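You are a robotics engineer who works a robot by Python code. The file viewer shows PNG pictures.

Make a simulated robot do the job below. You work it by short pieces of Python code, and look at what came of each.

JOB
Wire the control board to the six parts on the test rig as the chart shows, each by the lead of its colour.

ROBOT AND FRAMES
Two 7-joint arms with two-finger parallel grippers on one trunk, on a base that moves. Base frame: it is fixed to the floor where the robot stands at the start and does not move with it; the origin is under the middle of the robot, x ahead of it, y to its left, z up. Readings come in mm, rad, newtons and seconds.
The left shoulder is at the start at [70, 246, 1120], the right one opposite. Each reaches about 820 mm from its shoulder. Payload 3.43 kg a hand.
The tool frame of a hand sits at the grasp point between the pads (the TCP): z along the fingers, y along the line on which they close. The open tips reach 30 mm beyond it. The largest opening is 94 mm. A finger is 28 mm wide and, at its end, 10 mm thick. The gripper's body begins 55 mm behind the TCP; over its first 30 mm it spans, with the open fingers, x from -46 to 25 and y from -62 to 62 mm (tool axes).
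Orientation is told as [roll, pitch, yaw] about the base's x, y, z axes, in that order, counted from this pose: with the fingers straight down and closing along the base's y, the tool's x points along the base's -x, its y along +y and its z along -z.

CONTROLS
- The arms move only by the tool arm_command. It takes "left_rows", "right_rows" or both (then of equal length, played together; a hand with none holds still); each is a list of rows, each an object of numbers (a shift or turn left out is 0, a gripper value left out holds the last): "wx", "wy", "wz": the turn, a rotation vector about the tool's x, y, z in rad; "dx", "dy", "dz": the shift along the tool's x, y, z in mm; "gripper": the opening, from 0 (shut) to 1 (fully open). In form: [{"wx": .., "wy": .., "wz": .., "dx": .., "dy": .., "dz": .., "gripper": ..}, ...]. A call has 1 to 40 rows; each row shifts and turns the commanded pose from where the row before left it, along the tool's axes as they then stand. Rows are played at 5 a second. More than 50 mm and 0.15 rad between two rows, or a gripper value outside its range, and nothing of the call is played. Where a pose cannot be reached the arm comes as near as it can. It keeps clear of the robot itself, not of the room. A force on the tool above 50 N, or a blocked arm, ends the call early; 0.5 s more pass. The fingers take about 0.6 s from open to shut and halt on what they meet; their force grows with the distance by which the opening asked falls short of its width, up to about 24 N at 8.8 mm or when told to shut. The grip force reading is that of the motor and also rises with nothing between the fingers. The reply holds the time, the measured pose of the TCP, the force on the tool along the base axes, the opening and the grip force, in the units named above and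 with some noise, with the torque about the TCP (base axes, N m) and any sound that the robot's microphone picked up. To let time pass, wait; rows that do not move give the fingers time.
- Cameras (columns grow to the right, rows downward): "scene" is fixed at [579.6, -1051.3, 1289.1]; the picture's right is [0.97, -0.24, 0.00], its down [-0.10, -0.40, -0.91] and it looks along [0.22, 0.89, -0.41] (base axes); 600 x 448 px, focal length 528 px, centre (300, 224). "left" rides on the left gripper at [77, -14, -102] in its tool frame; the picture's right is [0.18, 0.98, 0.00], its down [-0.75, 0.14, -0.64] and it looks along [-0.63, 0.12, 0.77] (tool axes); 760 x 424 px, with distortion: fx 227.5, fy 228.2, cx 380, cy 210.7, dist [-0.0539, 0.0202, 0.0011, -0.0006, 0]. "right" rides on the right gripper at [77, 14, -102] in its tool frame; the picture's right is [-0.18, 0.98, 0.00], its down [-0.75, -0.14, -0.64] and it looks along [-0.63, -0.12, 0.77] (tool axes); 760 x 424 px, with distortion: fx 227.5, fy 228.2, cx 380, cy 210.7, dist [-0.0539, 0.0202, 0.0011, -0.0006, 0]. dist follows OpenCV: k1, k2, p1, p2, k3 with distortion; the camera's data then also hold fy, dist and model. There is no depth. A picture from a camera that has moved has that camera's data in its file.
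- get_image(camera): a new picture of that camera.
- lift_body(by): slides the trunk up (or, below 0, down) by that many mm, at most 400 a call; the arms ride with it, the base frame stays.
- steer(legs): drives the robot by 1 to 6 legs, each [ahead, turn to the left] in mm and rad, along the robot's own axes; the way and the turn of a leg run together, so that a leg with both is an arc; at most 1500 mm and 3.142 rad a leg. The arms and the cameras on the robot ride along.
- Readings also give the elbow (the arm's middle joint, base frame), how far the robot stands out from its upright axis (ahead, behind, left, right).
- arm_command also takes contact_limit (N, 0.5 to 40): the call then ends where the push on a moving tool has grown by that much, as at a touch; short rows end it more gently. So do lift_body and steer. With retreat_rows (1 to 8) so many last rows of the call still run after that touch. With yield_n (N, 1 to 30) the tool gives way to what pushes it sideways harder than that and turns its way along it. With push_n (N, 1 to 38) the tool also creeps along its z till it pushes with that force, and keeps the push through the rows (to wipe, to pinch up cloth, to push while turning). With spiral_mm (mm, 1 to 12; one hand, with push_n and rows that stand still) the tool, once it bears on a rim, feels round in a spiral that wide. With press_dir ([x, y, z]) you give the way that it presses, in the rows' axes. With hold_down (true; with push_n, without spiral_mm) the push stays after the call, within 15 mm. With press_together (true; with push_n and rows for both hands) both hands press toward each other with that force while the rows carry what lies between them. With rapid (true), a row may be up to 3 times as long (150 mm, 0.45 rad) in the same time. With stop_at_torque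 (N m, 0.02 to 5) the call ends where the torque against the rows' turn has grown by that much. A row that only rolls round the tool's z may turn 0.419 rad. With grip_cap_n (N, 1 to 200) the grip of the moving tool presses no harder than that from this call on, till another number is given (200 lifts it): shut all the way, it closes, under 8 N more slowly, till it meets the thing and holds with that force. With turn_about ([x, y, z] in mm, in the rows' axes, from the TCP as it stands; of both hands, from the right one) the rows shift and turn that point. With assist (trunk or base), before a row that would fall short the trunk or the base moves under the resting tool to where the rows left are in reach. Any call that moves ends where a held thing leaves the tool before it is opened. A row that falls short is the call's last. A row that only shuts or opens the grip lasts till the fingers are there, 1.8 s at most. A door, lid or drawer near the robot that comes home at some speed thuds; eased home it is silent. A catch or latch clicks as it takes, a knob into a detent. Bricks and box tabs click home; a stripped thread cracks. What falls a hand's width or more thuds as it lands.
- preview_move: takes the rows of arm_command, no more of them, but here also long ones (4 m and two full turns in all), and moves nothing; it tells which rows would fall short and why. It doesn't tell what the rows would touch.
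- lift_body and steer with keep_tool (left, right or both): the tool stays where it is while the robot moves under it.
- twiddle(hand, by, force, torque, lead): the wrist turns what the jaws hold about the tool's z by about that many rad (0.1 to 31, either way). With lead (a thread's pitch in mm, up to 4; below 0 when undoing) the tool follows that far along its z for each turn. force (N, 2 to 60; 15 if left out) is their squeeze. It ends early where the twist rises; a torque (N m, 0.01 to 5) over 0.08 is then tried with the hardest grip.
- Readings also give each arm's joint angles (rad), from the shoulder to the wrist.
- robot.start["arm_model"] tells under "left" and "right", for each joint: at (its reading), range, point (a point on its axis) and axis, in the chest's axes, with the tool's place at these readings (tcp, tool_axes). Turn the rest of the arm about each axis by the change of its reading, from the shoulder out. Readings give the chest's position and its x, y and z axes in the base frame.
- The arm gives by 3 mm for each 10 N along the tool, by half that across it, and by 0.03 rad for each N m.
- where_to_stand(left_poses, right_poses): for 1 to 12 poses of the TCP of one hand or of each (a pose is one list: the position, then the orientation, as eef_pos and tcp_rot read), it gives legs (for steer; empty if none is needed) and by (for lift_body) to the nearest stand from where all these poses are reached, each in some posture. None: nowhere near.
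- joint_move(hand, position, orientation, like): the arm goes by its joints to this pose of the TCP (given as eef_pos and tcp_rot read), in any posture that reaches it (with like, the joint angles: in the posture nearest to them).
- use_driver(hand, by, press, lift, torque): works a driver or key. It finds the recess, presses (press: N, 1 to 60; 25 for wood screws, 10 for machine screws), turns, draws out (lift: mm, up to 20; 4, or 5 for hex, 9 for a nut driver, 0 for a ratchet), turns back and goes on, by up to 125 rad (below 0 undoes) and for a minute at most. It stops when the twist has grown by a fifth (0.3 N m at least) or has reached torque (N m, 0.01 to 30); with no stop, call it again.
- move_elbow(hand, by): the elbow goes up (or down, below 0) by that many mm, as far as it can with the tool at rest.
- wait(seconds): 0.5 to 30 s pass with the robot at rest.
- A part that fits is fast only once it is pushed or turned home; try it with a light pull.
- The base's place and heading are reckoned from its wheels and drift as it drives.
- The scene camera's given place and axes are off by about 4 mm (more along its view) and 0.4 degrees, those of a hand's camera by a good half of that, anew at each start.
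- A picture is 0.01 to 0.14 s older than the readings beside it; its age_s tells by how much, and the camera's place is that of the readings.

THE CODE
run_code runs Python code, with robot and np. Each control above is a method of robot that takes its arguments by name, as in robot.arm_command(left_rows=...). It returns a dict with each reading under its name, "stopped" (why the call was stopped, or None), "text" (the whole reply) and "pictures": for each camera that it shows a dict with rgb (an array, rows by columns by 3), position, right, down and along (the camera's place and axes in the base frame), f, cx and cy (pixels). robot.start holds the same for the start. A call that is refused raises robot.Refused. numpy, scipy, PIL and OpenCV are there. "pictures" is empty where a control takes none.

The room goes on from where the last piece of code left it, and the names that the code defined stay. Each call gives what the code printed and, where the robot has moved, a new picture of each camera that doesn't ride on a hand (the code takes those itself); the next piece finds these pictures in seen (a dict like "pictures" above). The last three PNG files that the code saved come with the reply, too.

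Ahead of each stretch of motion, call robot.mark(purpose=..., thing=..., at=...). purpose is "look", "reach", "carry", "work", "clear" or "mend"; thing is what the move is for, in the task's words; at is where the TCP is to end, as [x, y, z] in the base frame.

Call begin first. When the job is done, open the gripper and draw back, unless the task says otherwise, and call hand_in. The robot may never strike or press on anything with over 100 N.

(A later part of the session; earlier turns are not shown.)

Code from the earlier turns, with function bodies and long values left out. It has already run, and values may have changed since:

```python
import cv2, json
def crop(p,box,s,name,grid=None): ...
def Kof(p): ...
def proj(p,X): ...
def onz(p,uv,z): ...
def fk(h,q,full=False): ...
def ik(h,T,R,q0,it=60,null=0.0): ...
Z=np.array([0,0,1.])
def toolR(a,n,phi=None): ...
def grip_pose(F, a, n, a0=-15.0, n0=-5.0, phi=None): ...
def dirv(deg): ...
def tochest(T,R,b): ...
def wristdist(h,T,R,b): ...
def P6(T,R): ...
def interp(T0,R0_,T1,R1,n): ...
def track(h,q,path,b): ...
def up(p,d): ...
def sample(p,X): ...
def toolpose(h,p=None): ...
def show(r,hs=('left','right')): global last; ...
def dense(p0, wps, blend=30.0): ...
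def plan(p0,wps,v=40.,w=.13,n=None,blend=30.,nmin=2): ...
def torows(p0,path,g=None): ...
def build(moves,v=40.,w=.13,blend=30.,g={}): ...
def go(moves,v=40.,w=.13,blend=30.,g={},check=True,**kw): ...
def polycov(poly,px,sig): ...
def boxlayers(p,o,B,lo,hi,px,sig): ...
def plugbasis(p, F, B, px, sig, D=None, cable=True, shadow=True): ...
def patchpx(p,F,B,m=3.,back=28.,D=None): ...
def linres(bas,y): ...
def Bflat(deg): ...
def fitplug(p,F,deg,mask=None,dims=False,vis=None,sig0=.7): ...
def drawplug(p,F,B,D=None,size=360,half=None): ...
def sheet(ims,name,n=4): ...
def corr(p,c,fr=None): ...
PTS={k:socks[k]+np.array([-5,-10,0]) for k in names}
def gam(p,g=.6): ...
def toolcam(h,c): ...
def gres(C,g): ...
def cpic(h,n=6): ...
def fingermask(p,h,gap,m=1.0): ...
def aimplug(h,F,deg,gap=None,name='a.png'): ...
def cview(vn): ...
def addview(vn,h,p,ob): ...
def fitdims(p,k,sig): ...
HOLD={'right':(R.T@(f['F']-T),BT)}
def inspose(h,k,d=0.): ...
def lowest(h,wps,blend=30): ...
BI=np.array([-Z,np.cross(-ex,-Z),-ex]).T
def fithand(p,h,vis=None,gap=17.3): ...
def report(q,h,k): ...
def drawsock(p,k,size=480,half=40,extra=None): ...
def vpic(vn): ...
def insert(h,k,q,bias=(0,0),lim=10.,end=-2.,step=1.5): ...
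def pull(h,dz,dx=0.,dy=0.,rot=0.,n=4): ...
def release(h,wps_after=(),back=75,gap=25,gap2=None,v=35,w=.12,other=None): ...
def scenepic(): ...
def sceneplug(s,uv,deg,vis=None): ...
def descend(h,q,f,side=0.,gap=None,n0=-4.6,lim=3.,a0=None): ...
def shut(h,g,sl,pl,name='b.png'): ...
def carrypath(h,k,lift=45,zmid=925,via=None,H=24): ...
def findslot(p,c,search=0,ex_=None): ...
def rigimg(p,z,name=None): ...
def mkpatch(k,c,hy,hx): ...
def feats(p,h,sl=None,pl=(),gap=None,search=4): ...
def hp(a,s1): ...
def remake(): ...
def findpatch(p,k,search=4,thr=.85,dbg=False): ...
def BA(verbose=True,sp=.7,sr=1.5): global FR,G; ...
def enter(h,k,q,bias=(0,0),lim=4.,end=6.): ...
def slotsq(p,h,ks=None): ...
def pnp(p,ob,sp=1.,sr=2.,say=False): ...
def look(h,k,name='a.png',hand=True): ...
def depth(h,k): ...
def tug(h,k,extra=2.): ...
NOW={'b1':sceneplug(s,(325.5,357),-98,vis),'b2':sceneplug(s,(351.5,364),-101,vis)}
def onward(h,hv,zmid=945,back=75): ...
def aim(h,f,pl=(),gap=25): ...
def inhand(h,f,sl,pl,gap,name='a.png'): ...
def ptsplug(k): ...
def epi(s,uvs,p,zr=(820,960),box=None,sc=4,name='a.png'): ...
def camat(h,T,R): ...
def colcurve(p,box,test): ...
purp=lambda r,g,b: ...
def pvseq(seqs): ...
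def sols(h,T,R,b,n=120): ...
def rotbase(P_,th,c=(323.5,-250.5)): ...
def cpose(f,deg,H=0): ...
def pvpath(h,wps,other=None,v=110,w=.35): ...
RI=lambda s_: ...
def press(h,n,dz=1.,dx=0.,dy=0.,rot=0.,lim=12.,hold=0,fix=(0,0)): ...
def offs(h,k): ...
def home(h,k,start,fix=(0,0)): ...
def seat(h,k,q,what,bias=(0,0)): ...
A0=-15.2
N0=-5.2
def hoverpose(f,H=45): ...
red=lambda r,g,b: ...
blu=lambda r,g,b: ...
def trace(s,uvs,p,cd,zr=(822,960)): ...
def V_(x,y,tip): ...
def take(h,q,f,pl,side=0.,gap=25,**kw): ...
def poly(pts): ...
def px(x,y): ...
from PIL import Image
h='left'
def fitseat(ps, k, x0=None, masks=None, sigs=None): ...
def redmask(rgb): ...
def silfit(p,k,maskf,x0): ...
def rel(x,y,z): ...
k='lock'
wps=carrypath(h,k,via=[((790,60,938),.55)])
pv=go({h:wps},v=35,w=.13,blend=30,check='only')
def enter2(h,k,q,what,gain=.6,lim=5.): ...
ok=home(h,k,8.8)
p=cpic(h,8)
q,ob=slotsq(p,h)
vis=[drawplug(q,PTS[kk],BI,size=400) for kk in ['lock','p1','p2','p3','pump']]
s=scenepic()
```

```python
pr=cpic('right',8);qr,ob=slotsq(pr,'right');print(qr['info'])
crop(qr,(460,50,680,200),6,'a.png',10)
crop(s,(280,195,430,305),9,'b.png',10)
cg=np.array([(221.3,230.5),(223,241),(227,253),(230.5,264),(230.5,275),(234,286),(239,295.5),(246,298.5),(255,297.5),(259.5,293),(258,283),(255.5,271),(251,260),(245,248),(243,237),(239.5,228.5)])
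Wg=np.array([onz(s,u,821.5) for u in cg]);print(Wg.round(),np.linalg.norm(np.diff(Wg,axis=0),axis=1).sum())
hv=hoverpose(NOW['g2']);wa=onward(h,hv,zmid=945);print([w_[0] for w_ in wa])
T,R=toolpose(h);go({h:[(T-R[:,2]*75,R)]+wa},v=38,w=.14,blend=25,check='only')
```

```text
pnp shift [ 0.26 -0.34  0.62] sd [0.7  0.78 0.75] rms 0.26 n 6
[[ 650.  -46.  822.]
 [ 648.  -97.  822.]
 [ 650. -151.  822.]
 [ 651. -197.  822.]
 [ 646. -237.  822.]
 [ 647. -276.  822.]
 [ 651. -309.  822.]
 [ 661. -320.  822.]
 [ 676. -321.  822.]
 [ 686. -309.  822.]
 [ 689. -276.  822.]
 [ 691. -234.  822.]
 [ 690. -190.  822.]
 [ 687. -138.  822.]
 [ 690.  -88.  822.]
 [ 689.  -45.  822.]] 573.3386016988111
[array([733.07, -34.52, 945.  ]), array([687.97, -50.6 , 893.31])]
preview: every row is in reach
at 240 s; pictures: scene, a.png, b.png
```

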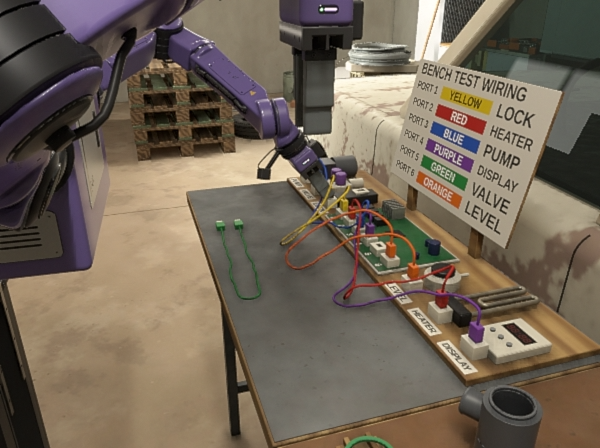

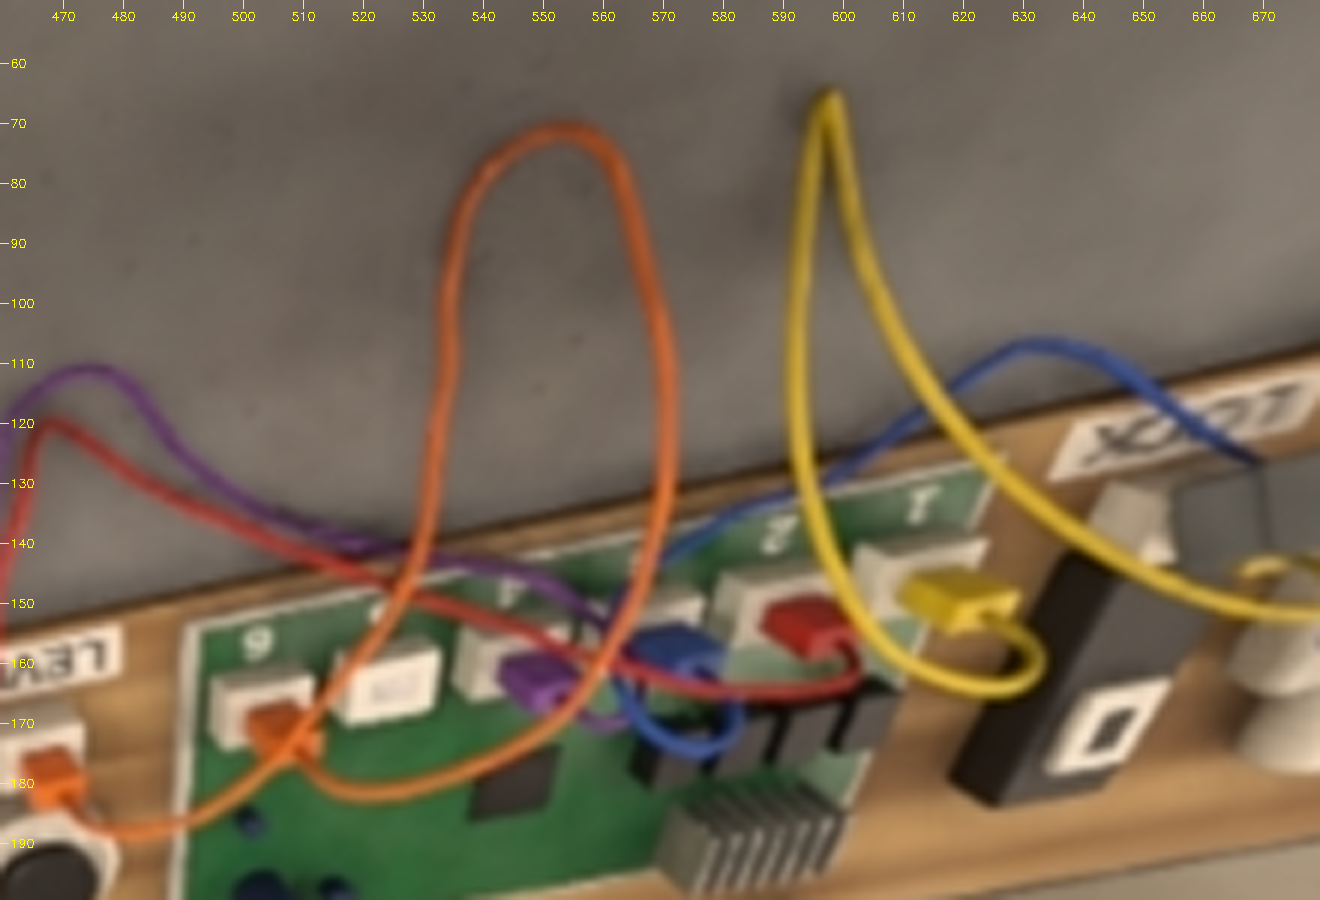

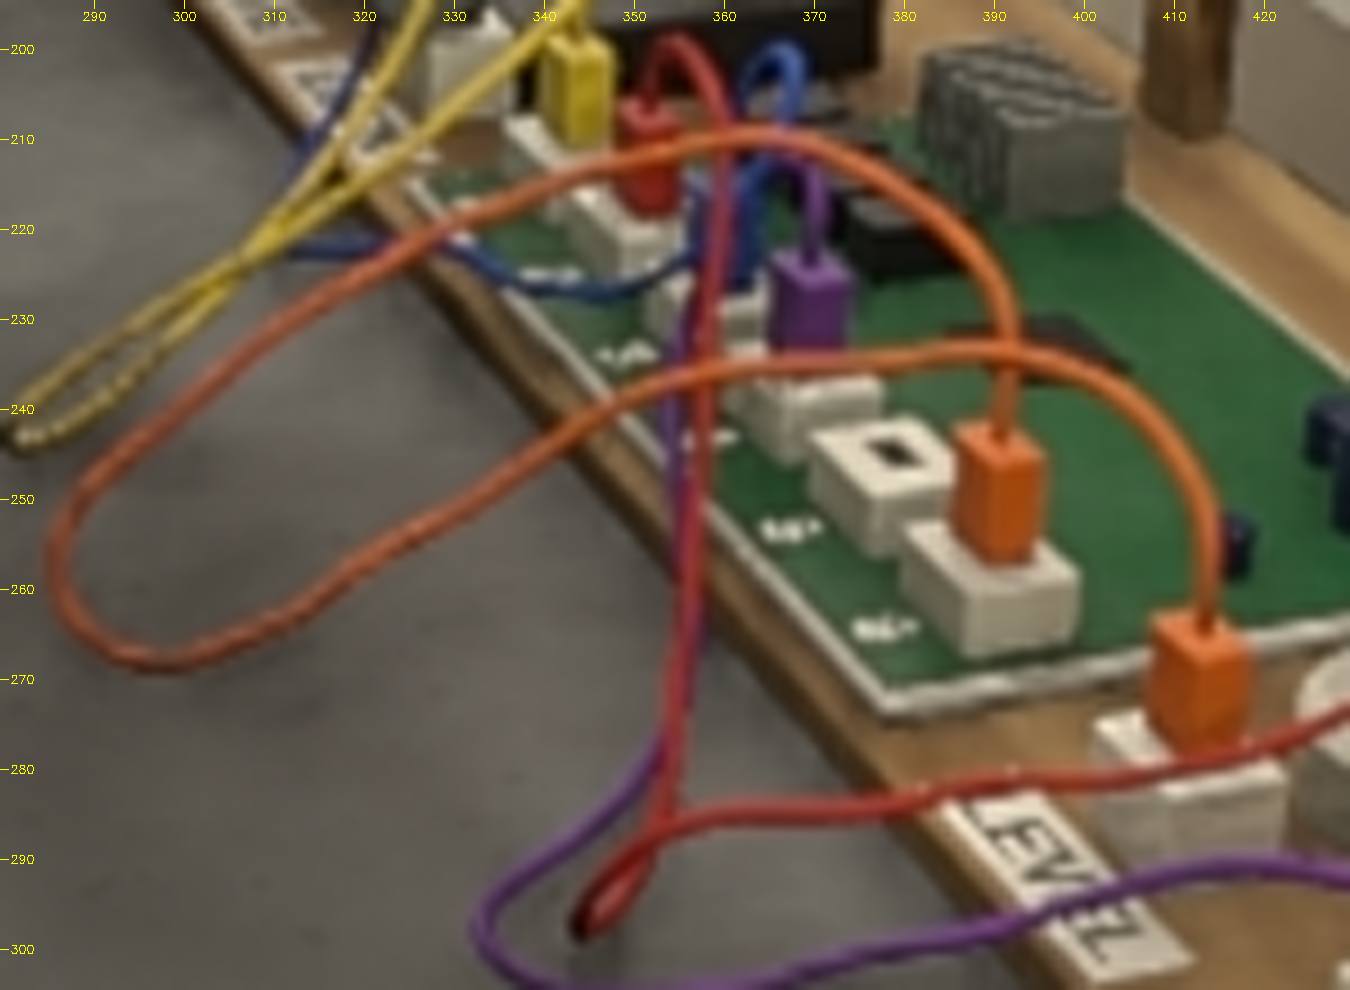

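```python
co1=poly([(508,173),(512,179),(521,181.5),(535,179.5),(548,173),(557,165),(564,153),(569,137),(571,115),(568,97),(563,79)])
co2=poly([(470,184),(480,188),(492,186),(505,178),(514,167),(523,154),(529,142),(532,123),(534,103),(537,84)])
crd=poly([(602,159),(599,163),(588,165),(575,163.5),(560,159.5),(540,152),(520,145.5),(500,137.5),(482,129),(470,120)])
def tr3(s,uvs,p,cd,zr=(822,960)):
    out=[]
    for uv in uvs:
        zs=np.arange(*zr,.5);W=np.array([onz(s,uv,z) for z in zs]);U=proj(p,W);D=np.linalg.norm(U[:,None]-cd[None],axis=2).min(1);i=D.argmin();out.append(np.r_[W[i],D[i]])
    return np.array(out)
O1=tr3(s,[(391.5,232),(389,224),(382,216),(373,211.3),(362,209.6),(350,211.8),(338,216),(325,221.5),(310,231),(295,244)],qr,co1)
O2=tr3(s,[(413.5,252),(409,242),(400,235.3),(390,233.3),(375,234.3),(360,235.5),(348,239.5),(335,248),(320,257.5)],qr,co2)
RD=tr3(s,[(357,201),(359.8,208),(359.5,216),(358.5,226),(358,236),(357,248),(356,260),(354.5,275)],qr,crd)
G5=inspose(h,'p5',0)
for nm,A in [('O1',O1),('O2',O2),('RD',RD)]:
    print(nm);print(np.c_[A.round(1),((A[:,:3]-G5[0])@G5[1]).round()])
robot.mark(purpose='reach',thing='green lead plug',at=[float(x) for x in grip_pose(NOW['g2']['F'],dirv(NOW['g2']['deg']),Z,A0,N0)[0]])
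r=release(h,wa,v=38,w=.14,back=75)
if r is not None:
    q,f=aim(h,NOW['g2'],pl=['g1'])
    Image.fromarray(f['vis']).save('a.png')
    Image.fromarray(cv2.resize(q['rgb'],None,fx=2,fy=2,interpolation=cv2.INTER_CUBIC)).save('b.png')
    s=scenepic();crop(s,(180,150,480,350),4,'c.png')
```

```text
O1
[[ 927.2 -284.1  895.5    0.1  -28.   -37.     8. ]
 [ 921.8 -282.9  911.     0.5  -33.   -36.    -8. ]
 [ 907.9 -282.5  927.5    0.1  -31.   -34.   -29. ]
 [ 904.  -250.4  923.5    0.2  -27.    -2.   -27. ]
 [ 889.8 -232.7  921.     0.1  -15.    17.   -33. ]
 [ 871.8 -219.3  913.     0.3    3.    31.   -36. ]
 [ 851.6 -211.6  903.5    0.2   25.    40.   -39. ]
 [ 827.2 -210.4  894.5    0.5   50.    43.   -46. ]
 [ 798.7 -210.6  878.5    0.1   82.    45.   -49. ]
 [ 769.4 -214.1  857.     0.2  119.    43.   -48. ]]
O2
[[ 944.3 -340.   882.     0.1  -32.   -94.    26. ]
 [ 922.  -364.2  915.     1.1  -31.  -117.   -14. ]
 [ 916.8 -340.5  916.5    0.1  -29.   -93.   -18. ]
 [ 907.9 -320.6  912.     0.2  -20.   -72.   -18. ]
 [ 890.7 -297.7  901.5    0.1   -1.   -48.   -18. ]
 [ 869.4 -282.2  894.5    0.1   19.   -31.   -24. ]
 [ 852.4 -269.   882.5    0.2   39.   -17.   -24. ]
 [ 832.  -259.5  863.5    0.2   66.    -6.   -19. ]
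 [ 806.8 -251.6  843.5    0.2   98.     3.   -17. ]]
RD
[[ 906.9 -159.3  907.5    0.2  -26.    89.    -9. ]
 [ 931.5 -111.7  871.     0.1  -28.   135.    37. ]
 [ 900.3 -194.1  891.     0.    -9.    54.    -0. ]
 [ 889.7 -219.4  882.5    0.1    6.    30.    -0. ]
 [ 881.8 -240.2  872.5    0.2   19.    10.     2. ]
 [ 870.1 -268.9  863.5    0.1   36.   -18.     2. ]
 [ 861.6 -289.3  851.     0.1   51.   -38.     7. ]
 [ 851.2 -313.1  835.5    0.    70.   -61.    13. ]]
21 rows
t 245.5 stopped: None
left T [687.66 -49.71 894.39] F [0.5, 0.0, -0.4] M [0.0, -0.03, 0.0] gap 24.9 grip 0.0 q [ 2.12  0.14  0.74  2.05 -0.62 -2.06  0.68]
  > left joints allow a turn about the tool's z of: [4.189, -1.745]
pnp shift [-1.03 -0.19 -0.44] sd [0.48 0.38 0.4 ] rms 0.39 n 9 | plug [687.64 -19.18 824.83] 90.0 rms 5.9 moved [-0.13 -0.33  0.  ]
at 246 s; pictures: scene, a.png, b.png, c.png
```

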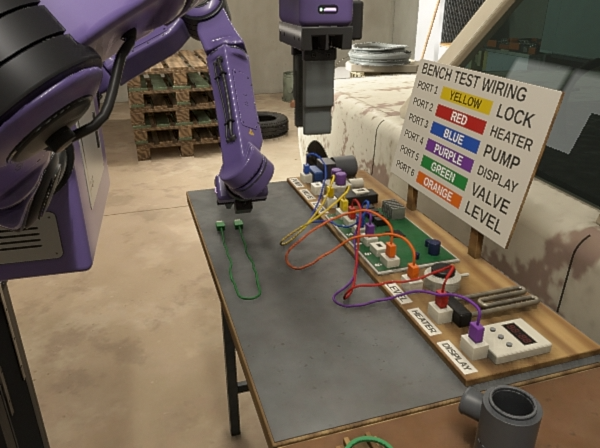

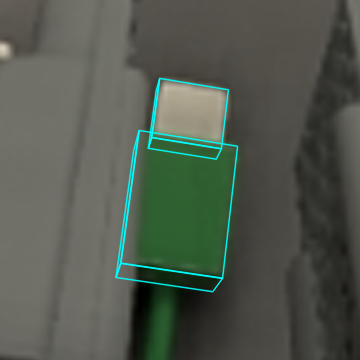

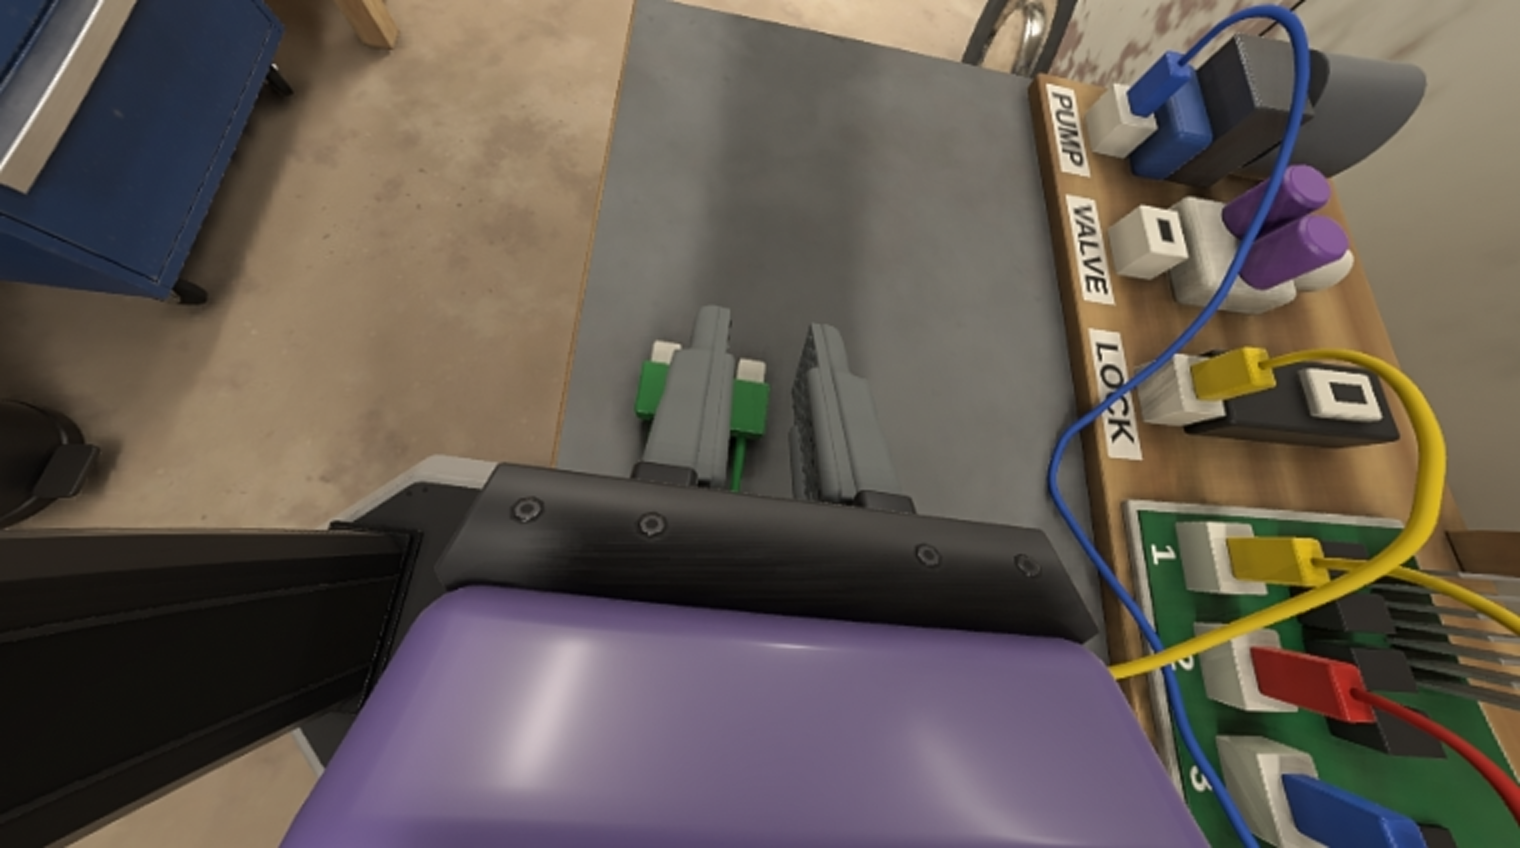

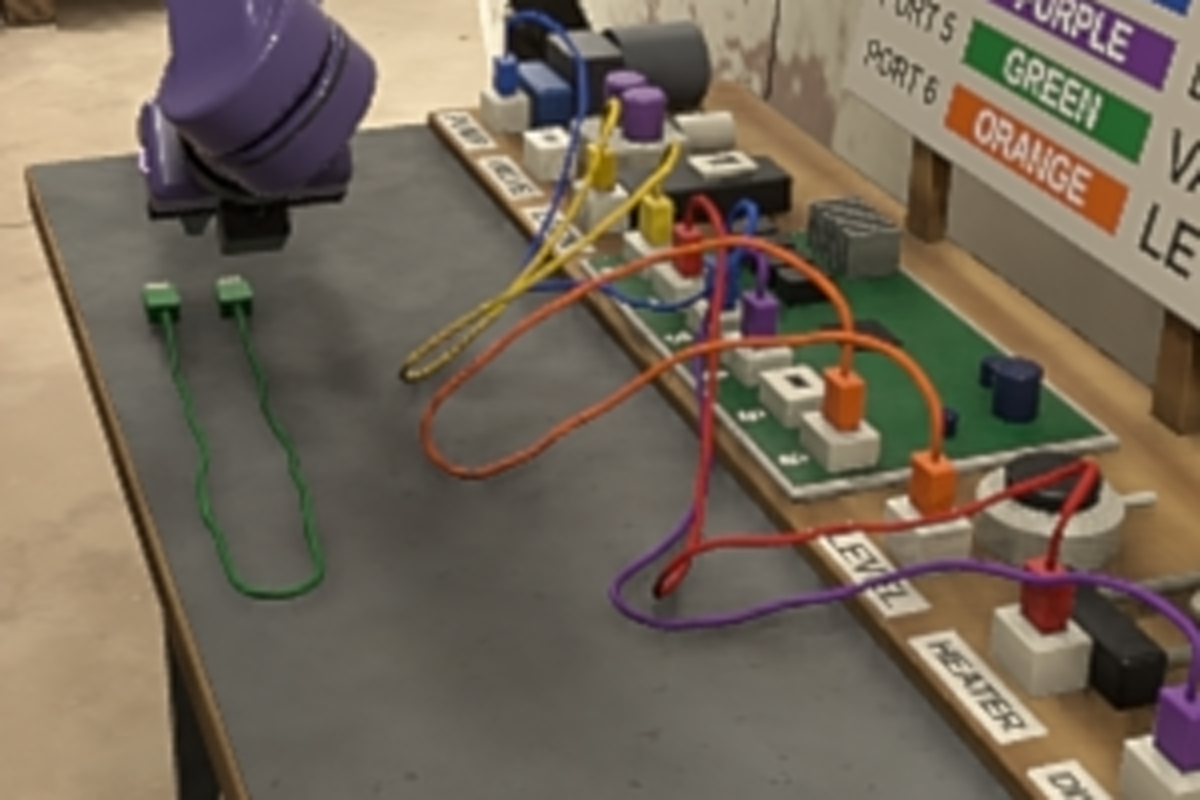

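```python
g2=take(h,q,f,['g1'])
print('bad' in g2, HOLD[h][0])
k='p5'
G=inspose(h,k,0);Rg=G[1]
cur=toolpose(h);mid=interp(*cur,*G,100)
wA=[(cur[0]+Z*45,mid[9][1]),(np.array([765,-150,965.]),mid[59][1]),(rel(1,-6,-112)[0],mid[94][1]),rel(1,-8,-88)]
for w_ in wA: print(w_[0])
pv=go({h:wA+[rel(1,-8,-62),rel(-5,-4,-30),inspose(h,k,20)]},v=35,w=.13,blend=25,check='only')
lowest(h,wA,25)
```

```text
14 rows
t 248.6 stopped: None
left T [688.07 -51.5  847.12] F [-1.2, -0.2, 2.5] M [0.05, 0.07, 0.01] gap 24.9 grip 0.2 q [ 1.98  0.1   0.7   1.97 -0.72 -2.01  0.69]
  > left joints allow a turn about the tool's z of: [4.189, -1.92]
pnp shift [-0.15  0.34  0.83] sd [0.39 0.29 0.34] rms 0.35 n 8
plug [687.35 -19.39 824.83] 88.8 rms 6.9 F tool [-0.64 -0.57 39.25] corner [-15.24  -1.01  -5.59] twist [  5.43  -2.84 -26.63]
t 249.1 stopped: None
left T [688.61 -50.79 848.29] F [-1.2, 0.6, 4.2] M [0.07, 0.09, 0.03] gap 17.1 grip 23.9 q [ 1.98  0.1   0.7   1.97 -0.72 -2.01  0.69]
  > left joints allow a turn about the tool's z of: [4.189, -1.92]
pnp shift [-1.06 -0.51 -0.17] sd [0.4  0.3  0.34] rms 0.40 n 8
plug [687.51 -19.69 824.83] 89.6 rms 8.7 F tool [-0.75  0.24 39.4 ] corner [-15.3    0.01  -5.46] twist [  1.12   0.43 -14.56]
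False [-0.75  0.   39.4 ]
[688.61 -50.79 893.29]
[ 765. -150.  965.]
[ 833.35 -259.26  976.09]
[ 847.21 -260.32  956.43]
preview: every row is in reach
[689. -51. 854.] low 12 [688.  -9. 824.] xmax 745.0
[689. -51. 873.] low 12 [688. -10. 840.] xmax 749.0
[691. -54. 894.] low 12 [690. -16. 859.] xmax 756.0
[700. -65. 904.] low 12 [698. -30. 866.] xmax 768.0
[709. -77. 912.] low 12 [708. -44. 872.] xmax 779.0
[718. -89. 921.] low 12 [718. -59. 878.] xmax 789.0
[ 727. -101.  929.] low 12 [728. -74. 885.] xmax 797.0
[ 736. -112.  938.] low 12 [739. -89. 892.] xmax 805.0
[ 745. -124.  946.] low 12 [ 750. -104.  899.] xmax 811.0
[ 754. -136.  955.] low 12 [ 761. -118.  907.] xmax 817.0
[ 764. -148.  963.] low 12 [ 773. -133.  914.] xmax 821.0
[ 774. -165.  967.] low 12 [ 786. -153.  917.] xmax 826.0
[ 786. -184.  968.] low 12 [ 801. -174.  919.] xmax 831.0
[ 798. -202.  970.] low 12 [ 815. -195.  922.] xmax 835.0
[ 809. -221.  972.] low 12 [ 830. -215.  925.] xmax 838.0
[ 821. -239.  974.] low 12 [ 845. -235.  928.] xmax 849.0
[ 833. -256.  972.] low 12 [ 860. -253.  928.] xmax 861.0
[ 843. -260.  962.] low 12 [ 873. -258.  919.] xmax 873.0
[ 847. -260.  956.] low 12 [ 877. -258.  914.] xmax 877.0
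at 249 s; pictures: scene, a.png, b.png
```

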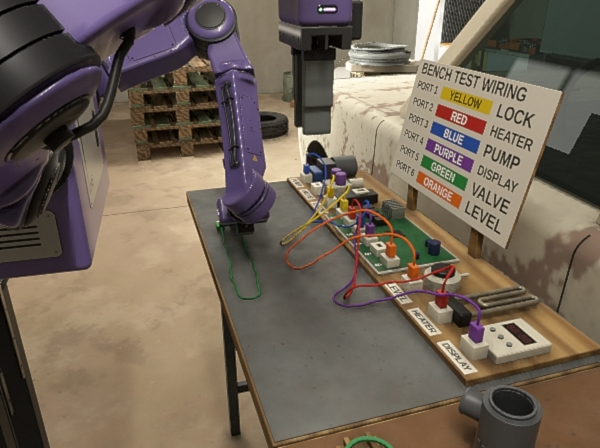

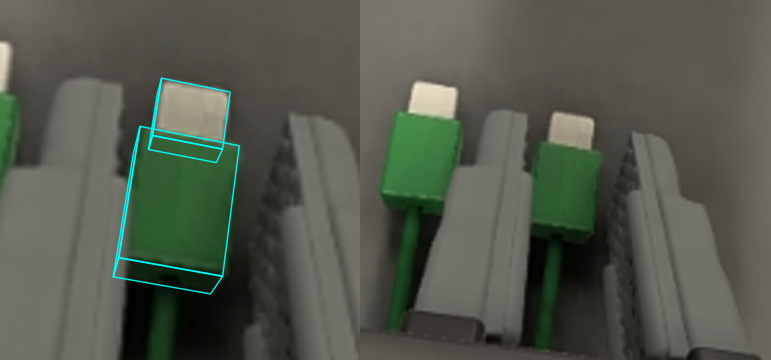

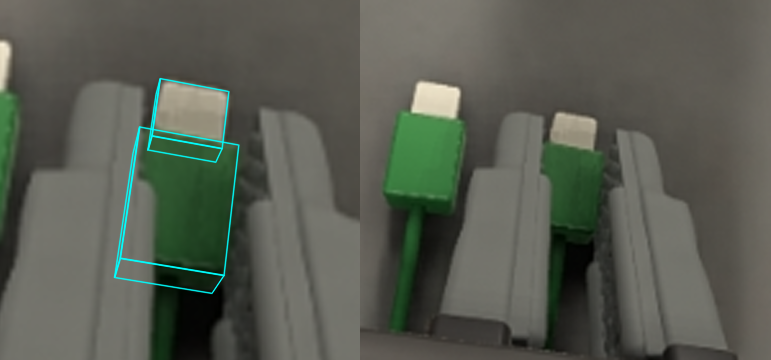

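```python
robot.mark(purpose='carry',thing='green lead plug to port 5',at=[float(x) for x in G[0]])
r=go({h:wA},v=35,w=.13,blend=25,check=False)
p=cpic(h,8);q,ob=slotsq(p,h);print(q['info'],[o[0] for o in ob]);print(Rg.T@(q['tool'][0]-G[0]));x=fithand(q,h)
Image.fromarray(cv2.resize(q['rgb'],None,fx=2,fy=2,interpolation=cv2.INTER_CUBIC)).save('a.png')
s=scenepic();crop(s,(180,150,480,350),4,'b.png')
pr=cpic('right',8);qr,ob=slotsq(pr,'right');crop(qr,(420,0,700,200),5,'c.png',20)
```

```text
19 rows
t 253.5 stopped: None
left T [ 847.23 -260.32  955.83] F [-0.4, 0.5, -0.3] M [-0.02, -0.04, -0.03] gap 17.1 grip 24.4 q [ 2.28  0.06  0.89  1.8  -1.34 -1.08  2.06]
  > left joints allow a turn about the tool's z of: [5.061, -1.047]
left off target [ 0.03  0.   -0.59] [ 1.3   1.06 -5.58] mrad
pnp shift [-0.74  0.32 -0.38] sd [0.25 0.4  0.22] rms 0.15 n 10 ['valve', 'p5', 'valveL', 'valveR', 'lockR', 'np1', 'np5', 'np6', 'levelR', 'heaterR']
[  2.2   -7.55 -87.56]
in hand: slip along 0.60, sideways -0.42, turn -1.2 deg, rms 6.8
at 254 s; pictures: scene, a.png, b.png, c.png
```

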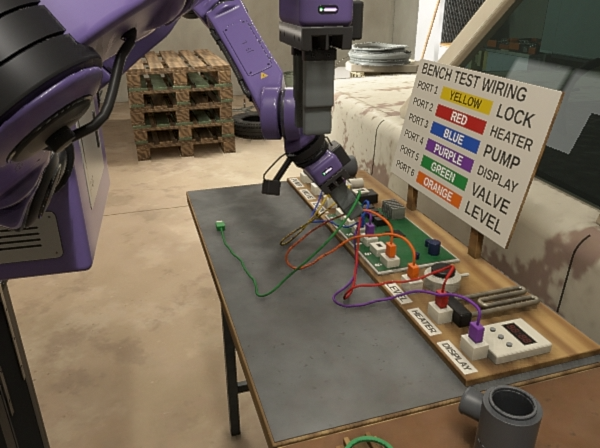

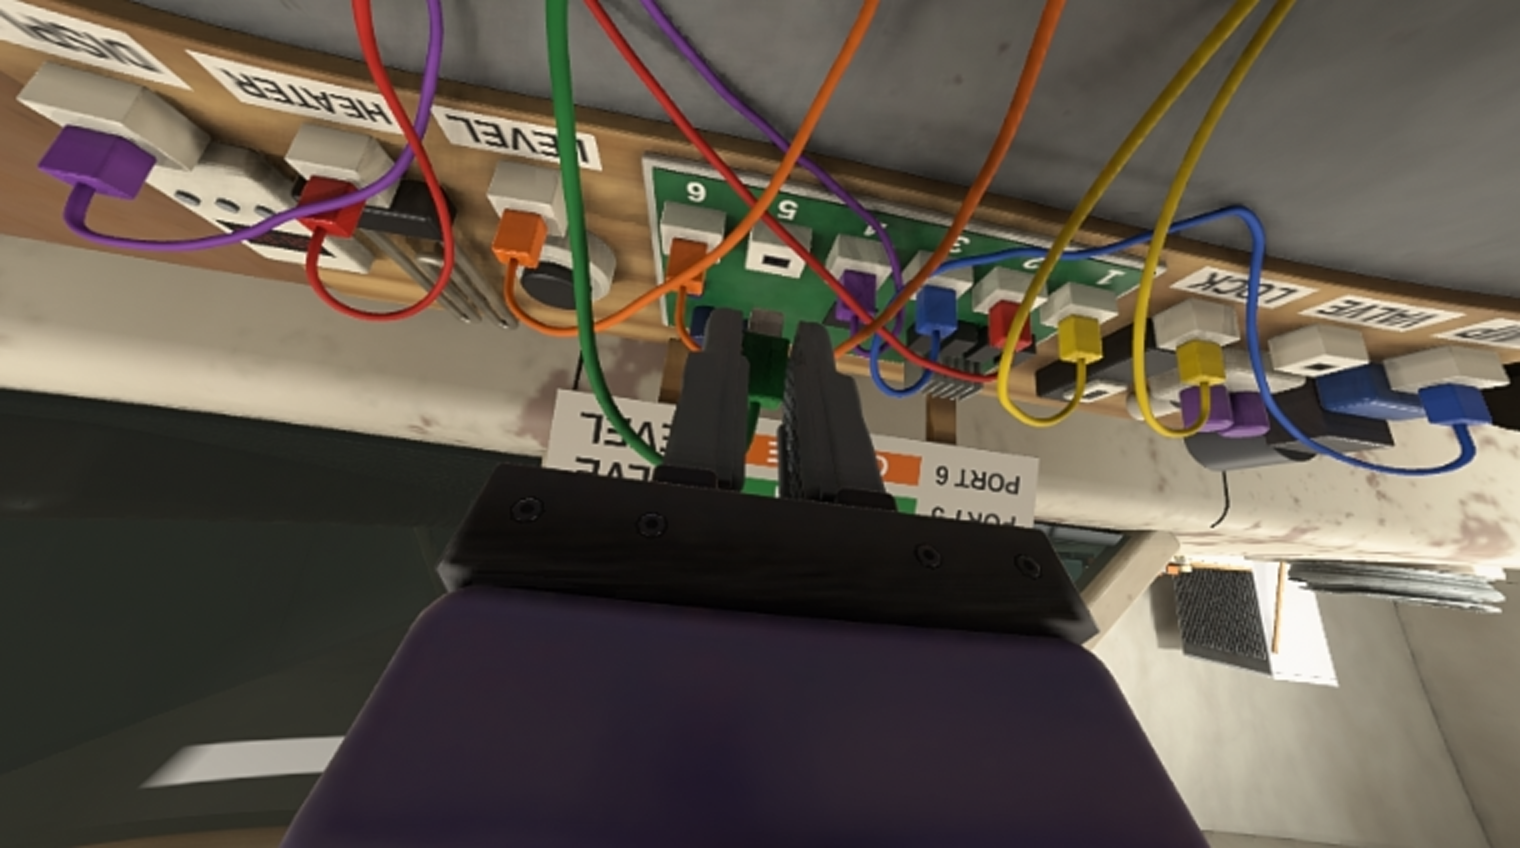

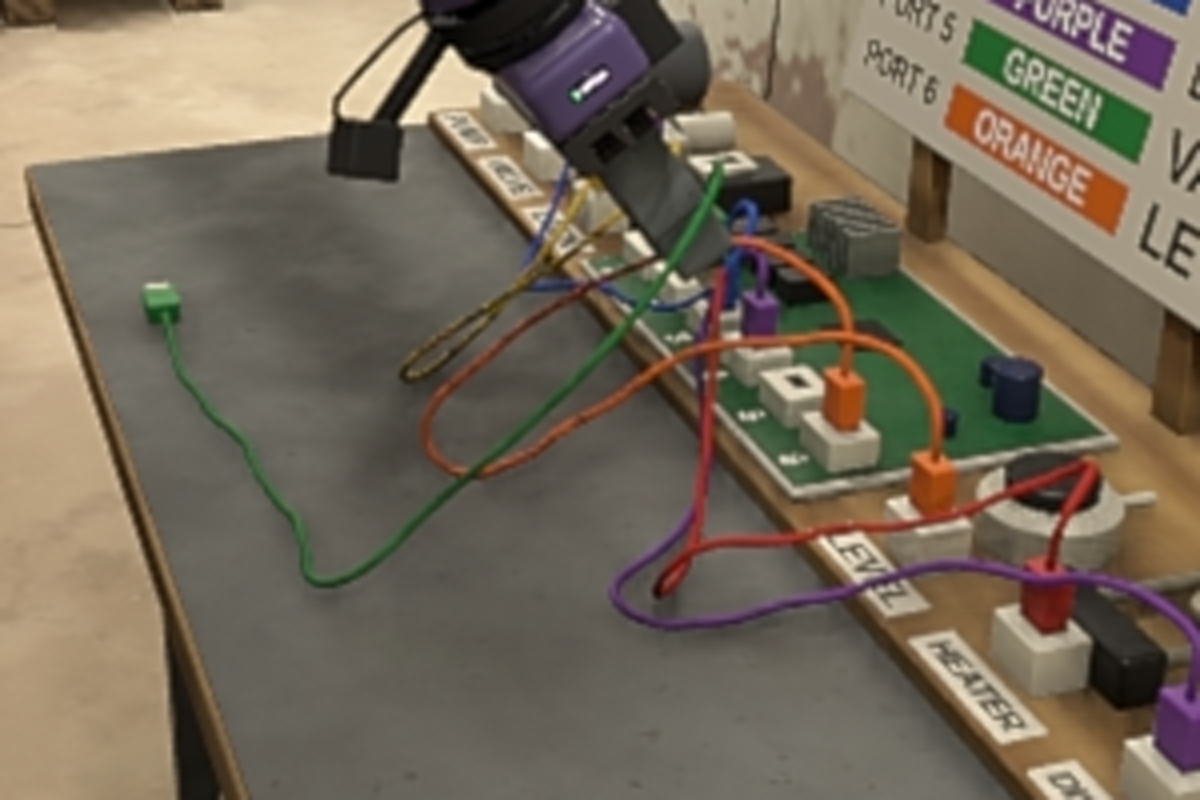

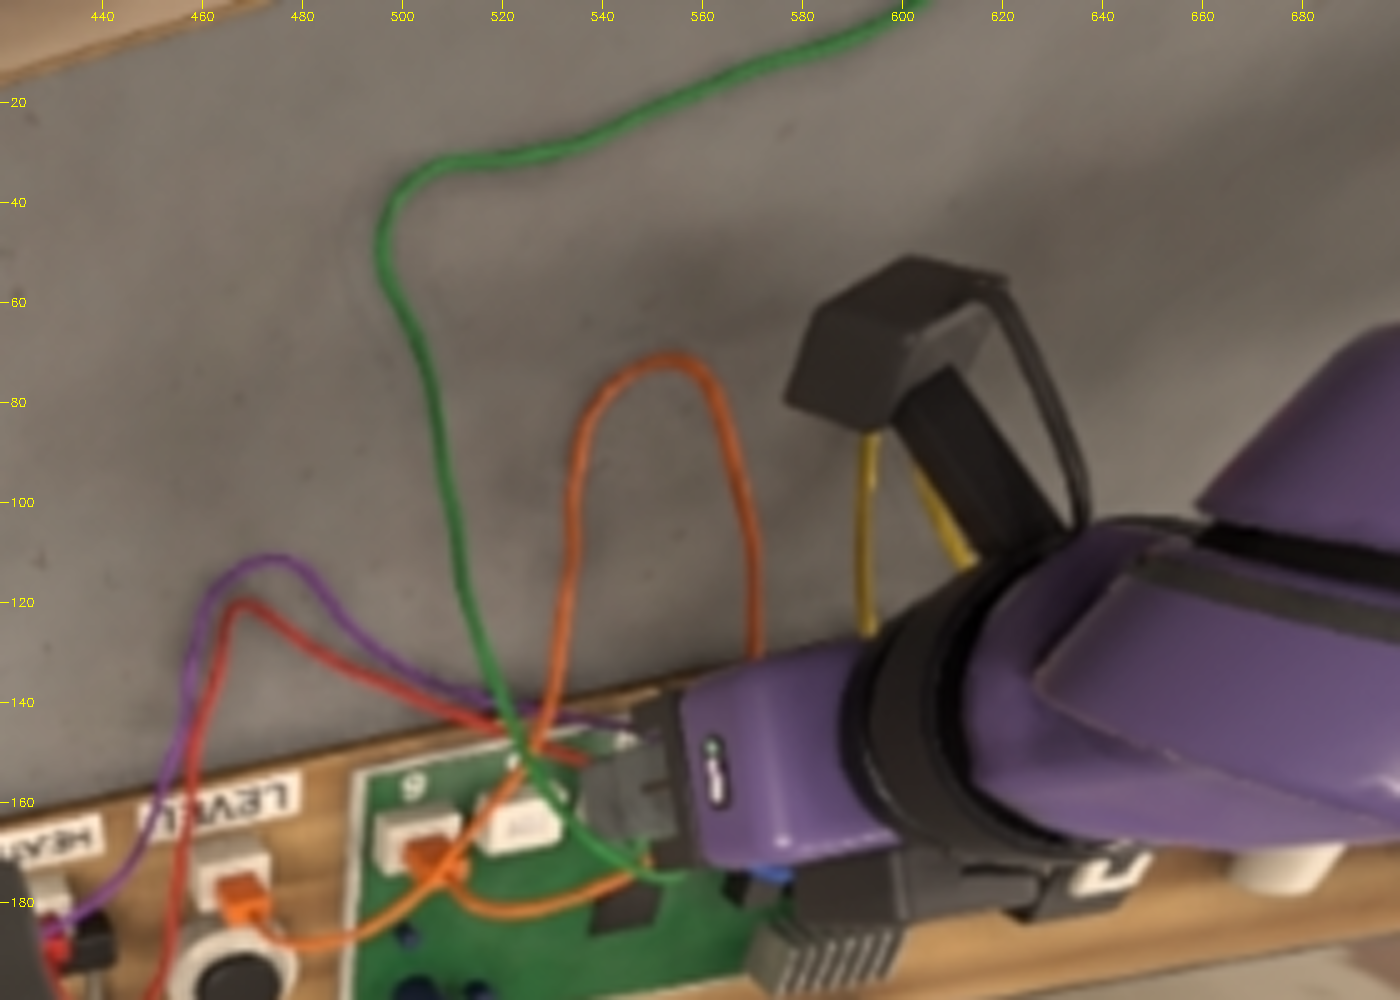

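```python
L1=poly(np.array([(1055,0),(1020,110),(970,210),(920,285),(870,330),(835,355)])/2);L2=poly(np.array([(875,0),(820,120),(760,205),(700,268),(620,318),(560,331),(515,300)])/2);L3=poly(np.array([(590,0),(680,125),(760,210),(830,290),(900,350),(960,376)])/2)
O1b=tr3(s,[(362,209.6),(350,211.8),(338,216),(325,221.5)],q,L1)
O2b=tr3(s,[(390,233.3),(375,234.3),(360,235.5),(348,239.5),(335,248)],q,L2)
RDb=tr3(s,[(359.5,216),(358.5,226),(358,236),(357,248),(356,260)],q,L3)
for nm,A in [('O1',O1b),('O2',O2b),('RD',RDb)]:
    print(nm);print(np.c_[A.round(1),((A[:,:3]-G[0])@G[1]).round()])
```

```text
O1
[[ 894.5 -220.4  915.5    4.1  -16.    29.   -26. ]
 [ 871.8 -219.3  913.     0.     3.    31.   -37. ]
 [ 852.7 -208.3  902.     0.4   25.    43.   -38. ]
 [ 828.2 -207.2  893.     0.5   50.    46.   -45. ]]
O2
[[ 903.8 -329.4  916.5    0.5  -19.   -81.   -26. ]
 [ 890.3 -298.7  902.     0.6   -1.   -49.   -20. ]
 [ 869.8 -281.3  894.     0.8   19.   -30.   -25. ]
 [ 852.8 -268.1  882.     0.5   40.   -16.   -24. ]
 [ 833.8 -253.8  860.5    1.1   67.    -1.   -17. ]]
RD
[[ 898.3 -199.5  893.5    0.4   -8.    49.    -5. ]
 [ 886.2 -228.6  887.     0.9    7.    21.    -8. ]
 [ 879.5 -246.1  875.5    0.7   20.     4.    -3. ]
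 [ 869.4 -270.8  864.5    0.9   36.   -20.    -0. ]
 [ 860.3 -292.8  853.     0.3   51.   -41.     3. ]]
at 254 s; pictures: none, as the robot has not moved
```

```python
cur=q['tool']
path=plan(cur,[rel(1,-8,-58),rel(-9,-7,-42),inspose(h,k,21)],v=10,w=.05,blend=8)
r=robot.arm_command(left_rows=torows(cur,path));print(len(path));show(r,[h])
q=look(h,k)
Image.fromarray(cv2.resize(q['rgb'],None,fx=2,fy=2,interpolation=cv2.INTER_CUBIC)).save('b.png')
s=scenepic();crop(s,(300,180,440,300),8,'c.png')
```

```text
10
t 255.9 stopped: None
left T [ 897.12 -250.06  907.72] F [0.1, 0.5, 0.0] M [0.02, 0.01, -0.01] gap 17.1 grip 24.0 q [ 2.12  0.02  0.81  1.62 -1.45 -0.99  2.  ]
  > left joints allow a turn about the tool's z of: [4.887, -1.047]
pnp shift [ 0.45  1.09 -1.53] sd [0.3  0.31 0.23] rms 0.18 n 6 ['p5', 'np3', 'np5', 'np6', 'levelL', 'levelR']
tip from slot: x -0.01 y 0.02 z 9.37 tilt mrad [ 0.52 -5.92  3.55]
in hand: slip along 0.82, sideways 0.37, turn 0.6 deg, rms 16.3
at 256 s; pictures: scene, a.png, b.png, c.png
```

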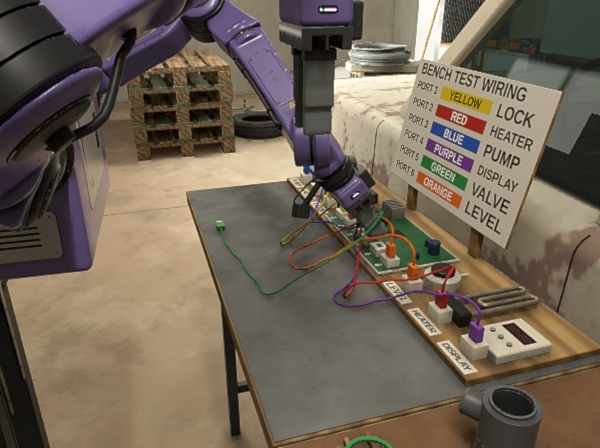

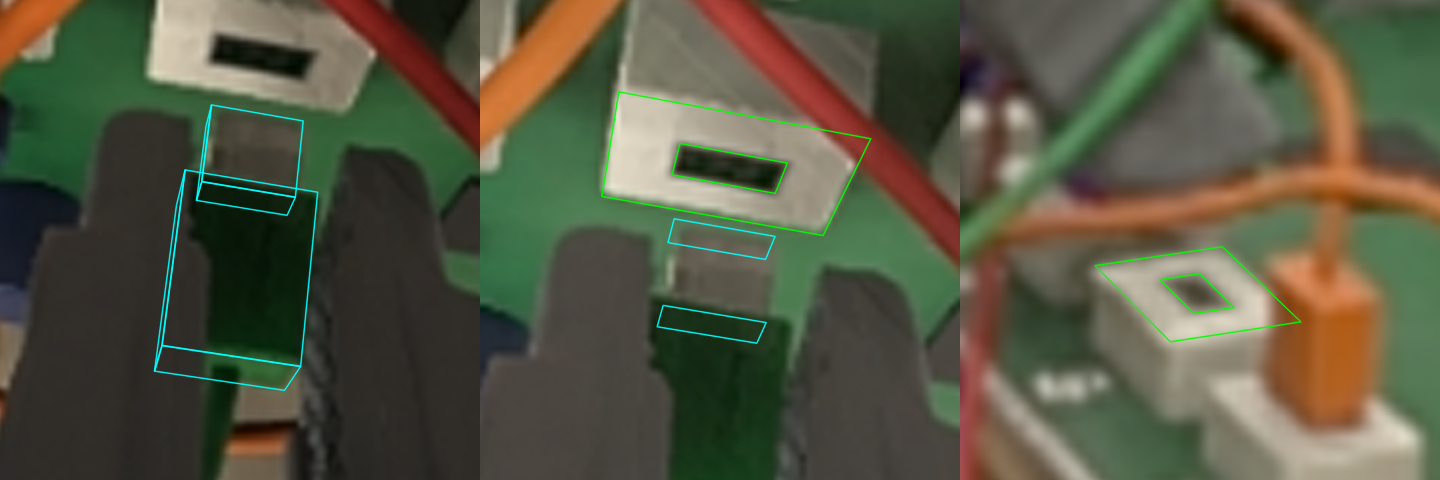

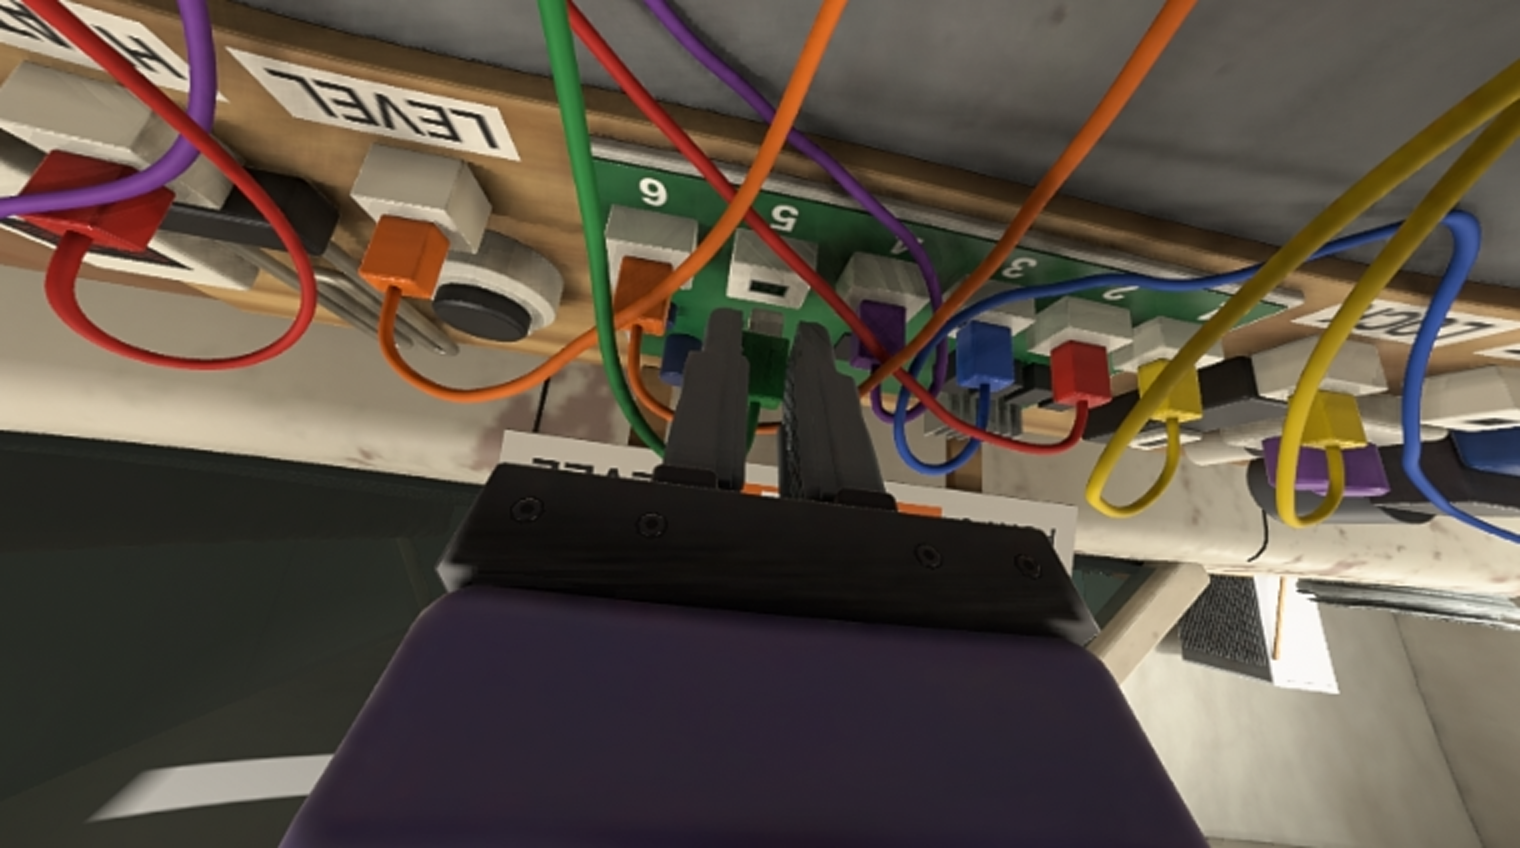

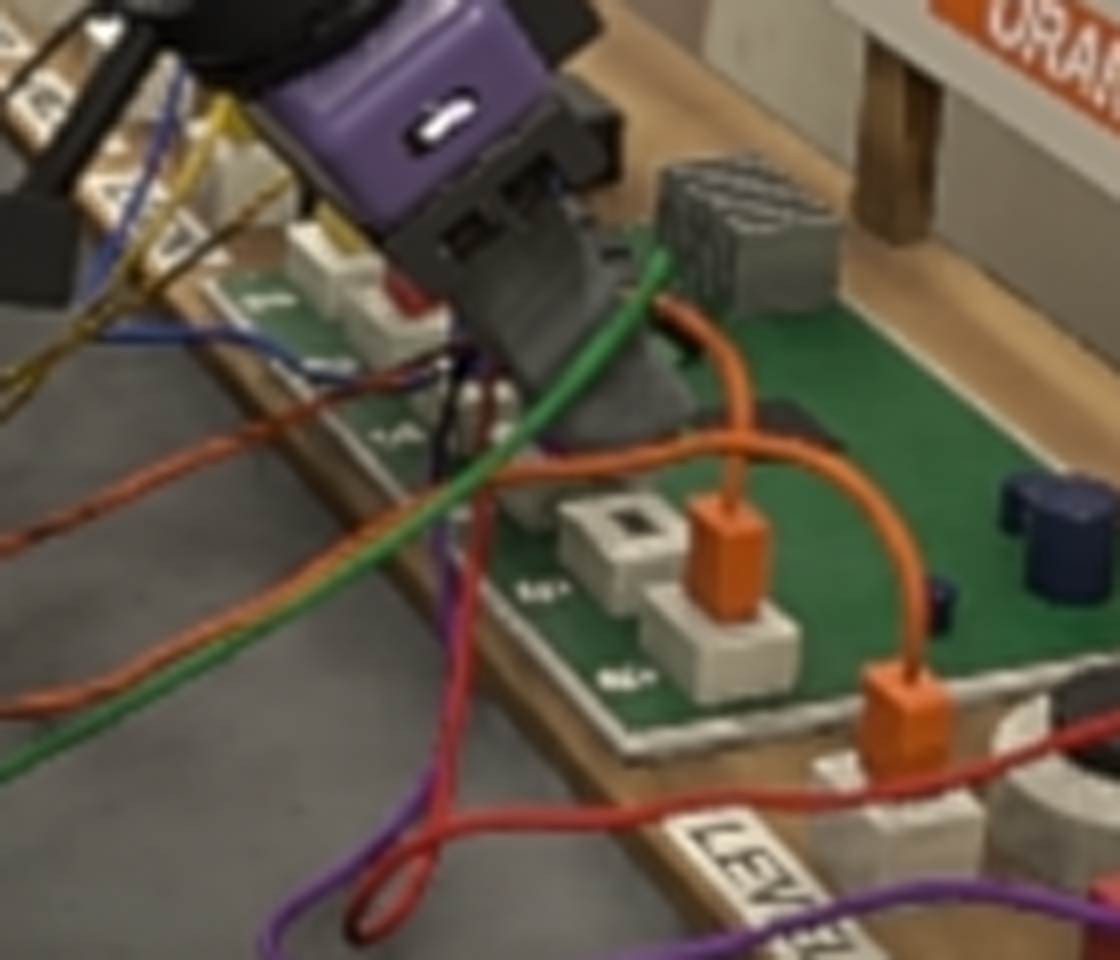

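```python
res=enter2(h,k,q,'green lead plug into port 5')
if res is not None:
    o,r=res;Fz=r[h+'_wrist_force'][2]
    if o[2]<10.6 and abs(o[:2]).max()<1.4 and Fz<4:
        ok=home(h,k,o[2]-.4,fix=tuple(-.8*x if abs(x)>.5 else 0 for x in o[:2]));print(ok)
    else: print('NOT ENTERED')
p=cpic(h,8);q,ob=slotsq(p,h);x=fithand(q,h)
Image.fromarray(cv2.resize(q['rgb'],None,fx=2,fy=2,interpolation=cv2.INTER_CUBIC)).save('b.png')
vis=[drawplug(q,PTS[kk],BI,size=400) for kk in ['heater','level','p6','p5','p4','p3','p2','p1']]
sheet(vis,'a.png',4)
s=scenepic();crop(s,(180,150,480,350),4,'c.png')
```

```text
t 257.0 stopped: None
left T [ 898.68 -248.91  900.53] F [-0.5, 0.2, -1.1] M [0.03, 0.03, 0.0] gap 17.1 grip 24.1 q [ 2.1   0.02  0.8   1.61 -1.45 -0.99  1.99]
  > left joints allow a turn about the tool's z of: [4.887, -1.047]
tip from slot: x 0.02 y 0.06 z 3.03 tilt mrad [2.56 3.37 3.99]
t 258.2 stopped: None
left T [ 898.54 -248.04  895.86] F [1.1, -0.1, 2.2] M [0.03, -0.09, 0.04] gap 17.1 grip 23.9 q [ 2.09  0.02  0.79  1.61 -1.47 -0.96  2.  ]
  > left joints allow a turn about the tool's z of: [4.887, -1.047]
tip from slot: x 0.21 y 0.30 z -2.56 tilt mrad [-5.88  2.56 -5.92]
t 260.4 stopped: None
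left T [ 898.49 -249.1   885.85] F [0.3, 0.8, 17.2] M [0.03, -0.45, 0.05] gap 17.1 grip 23.7 q [ 2.07  0.01  0.78  1.59 -1.49 -0.95  2.  ]
  > left joints allow a turn about the tool's z of: [4.887, -1.047]
  > heard: snap
tip from slot: x 0.15 y -0.43 z -12.15 tilt mrad [-3.94  2.97 -5.16]
t 261.4 stopped: None
left T [ 898.97 -248.44  886.36] F [-0.3, -1.7, -0.9] M [-0.07, -0.01, -0.02] gap 17.1 grip 24.1 q [ 2.07  0.02  0.79  1.6  -1.5  -0.96  2.01]
  > left joints allow a turn about the tool's z of: [4.887, -1.047]
tip from slot: x 0.15 y -0.41 z -12.14 tilt mrad [-6.34  4.47 -6.62]
True
in hand: slip along 0.27, sideways -0.28, turn -1.0 deg, rms 7.0
at 261 s; pictures: scene, b.png, a.png, c.png
```

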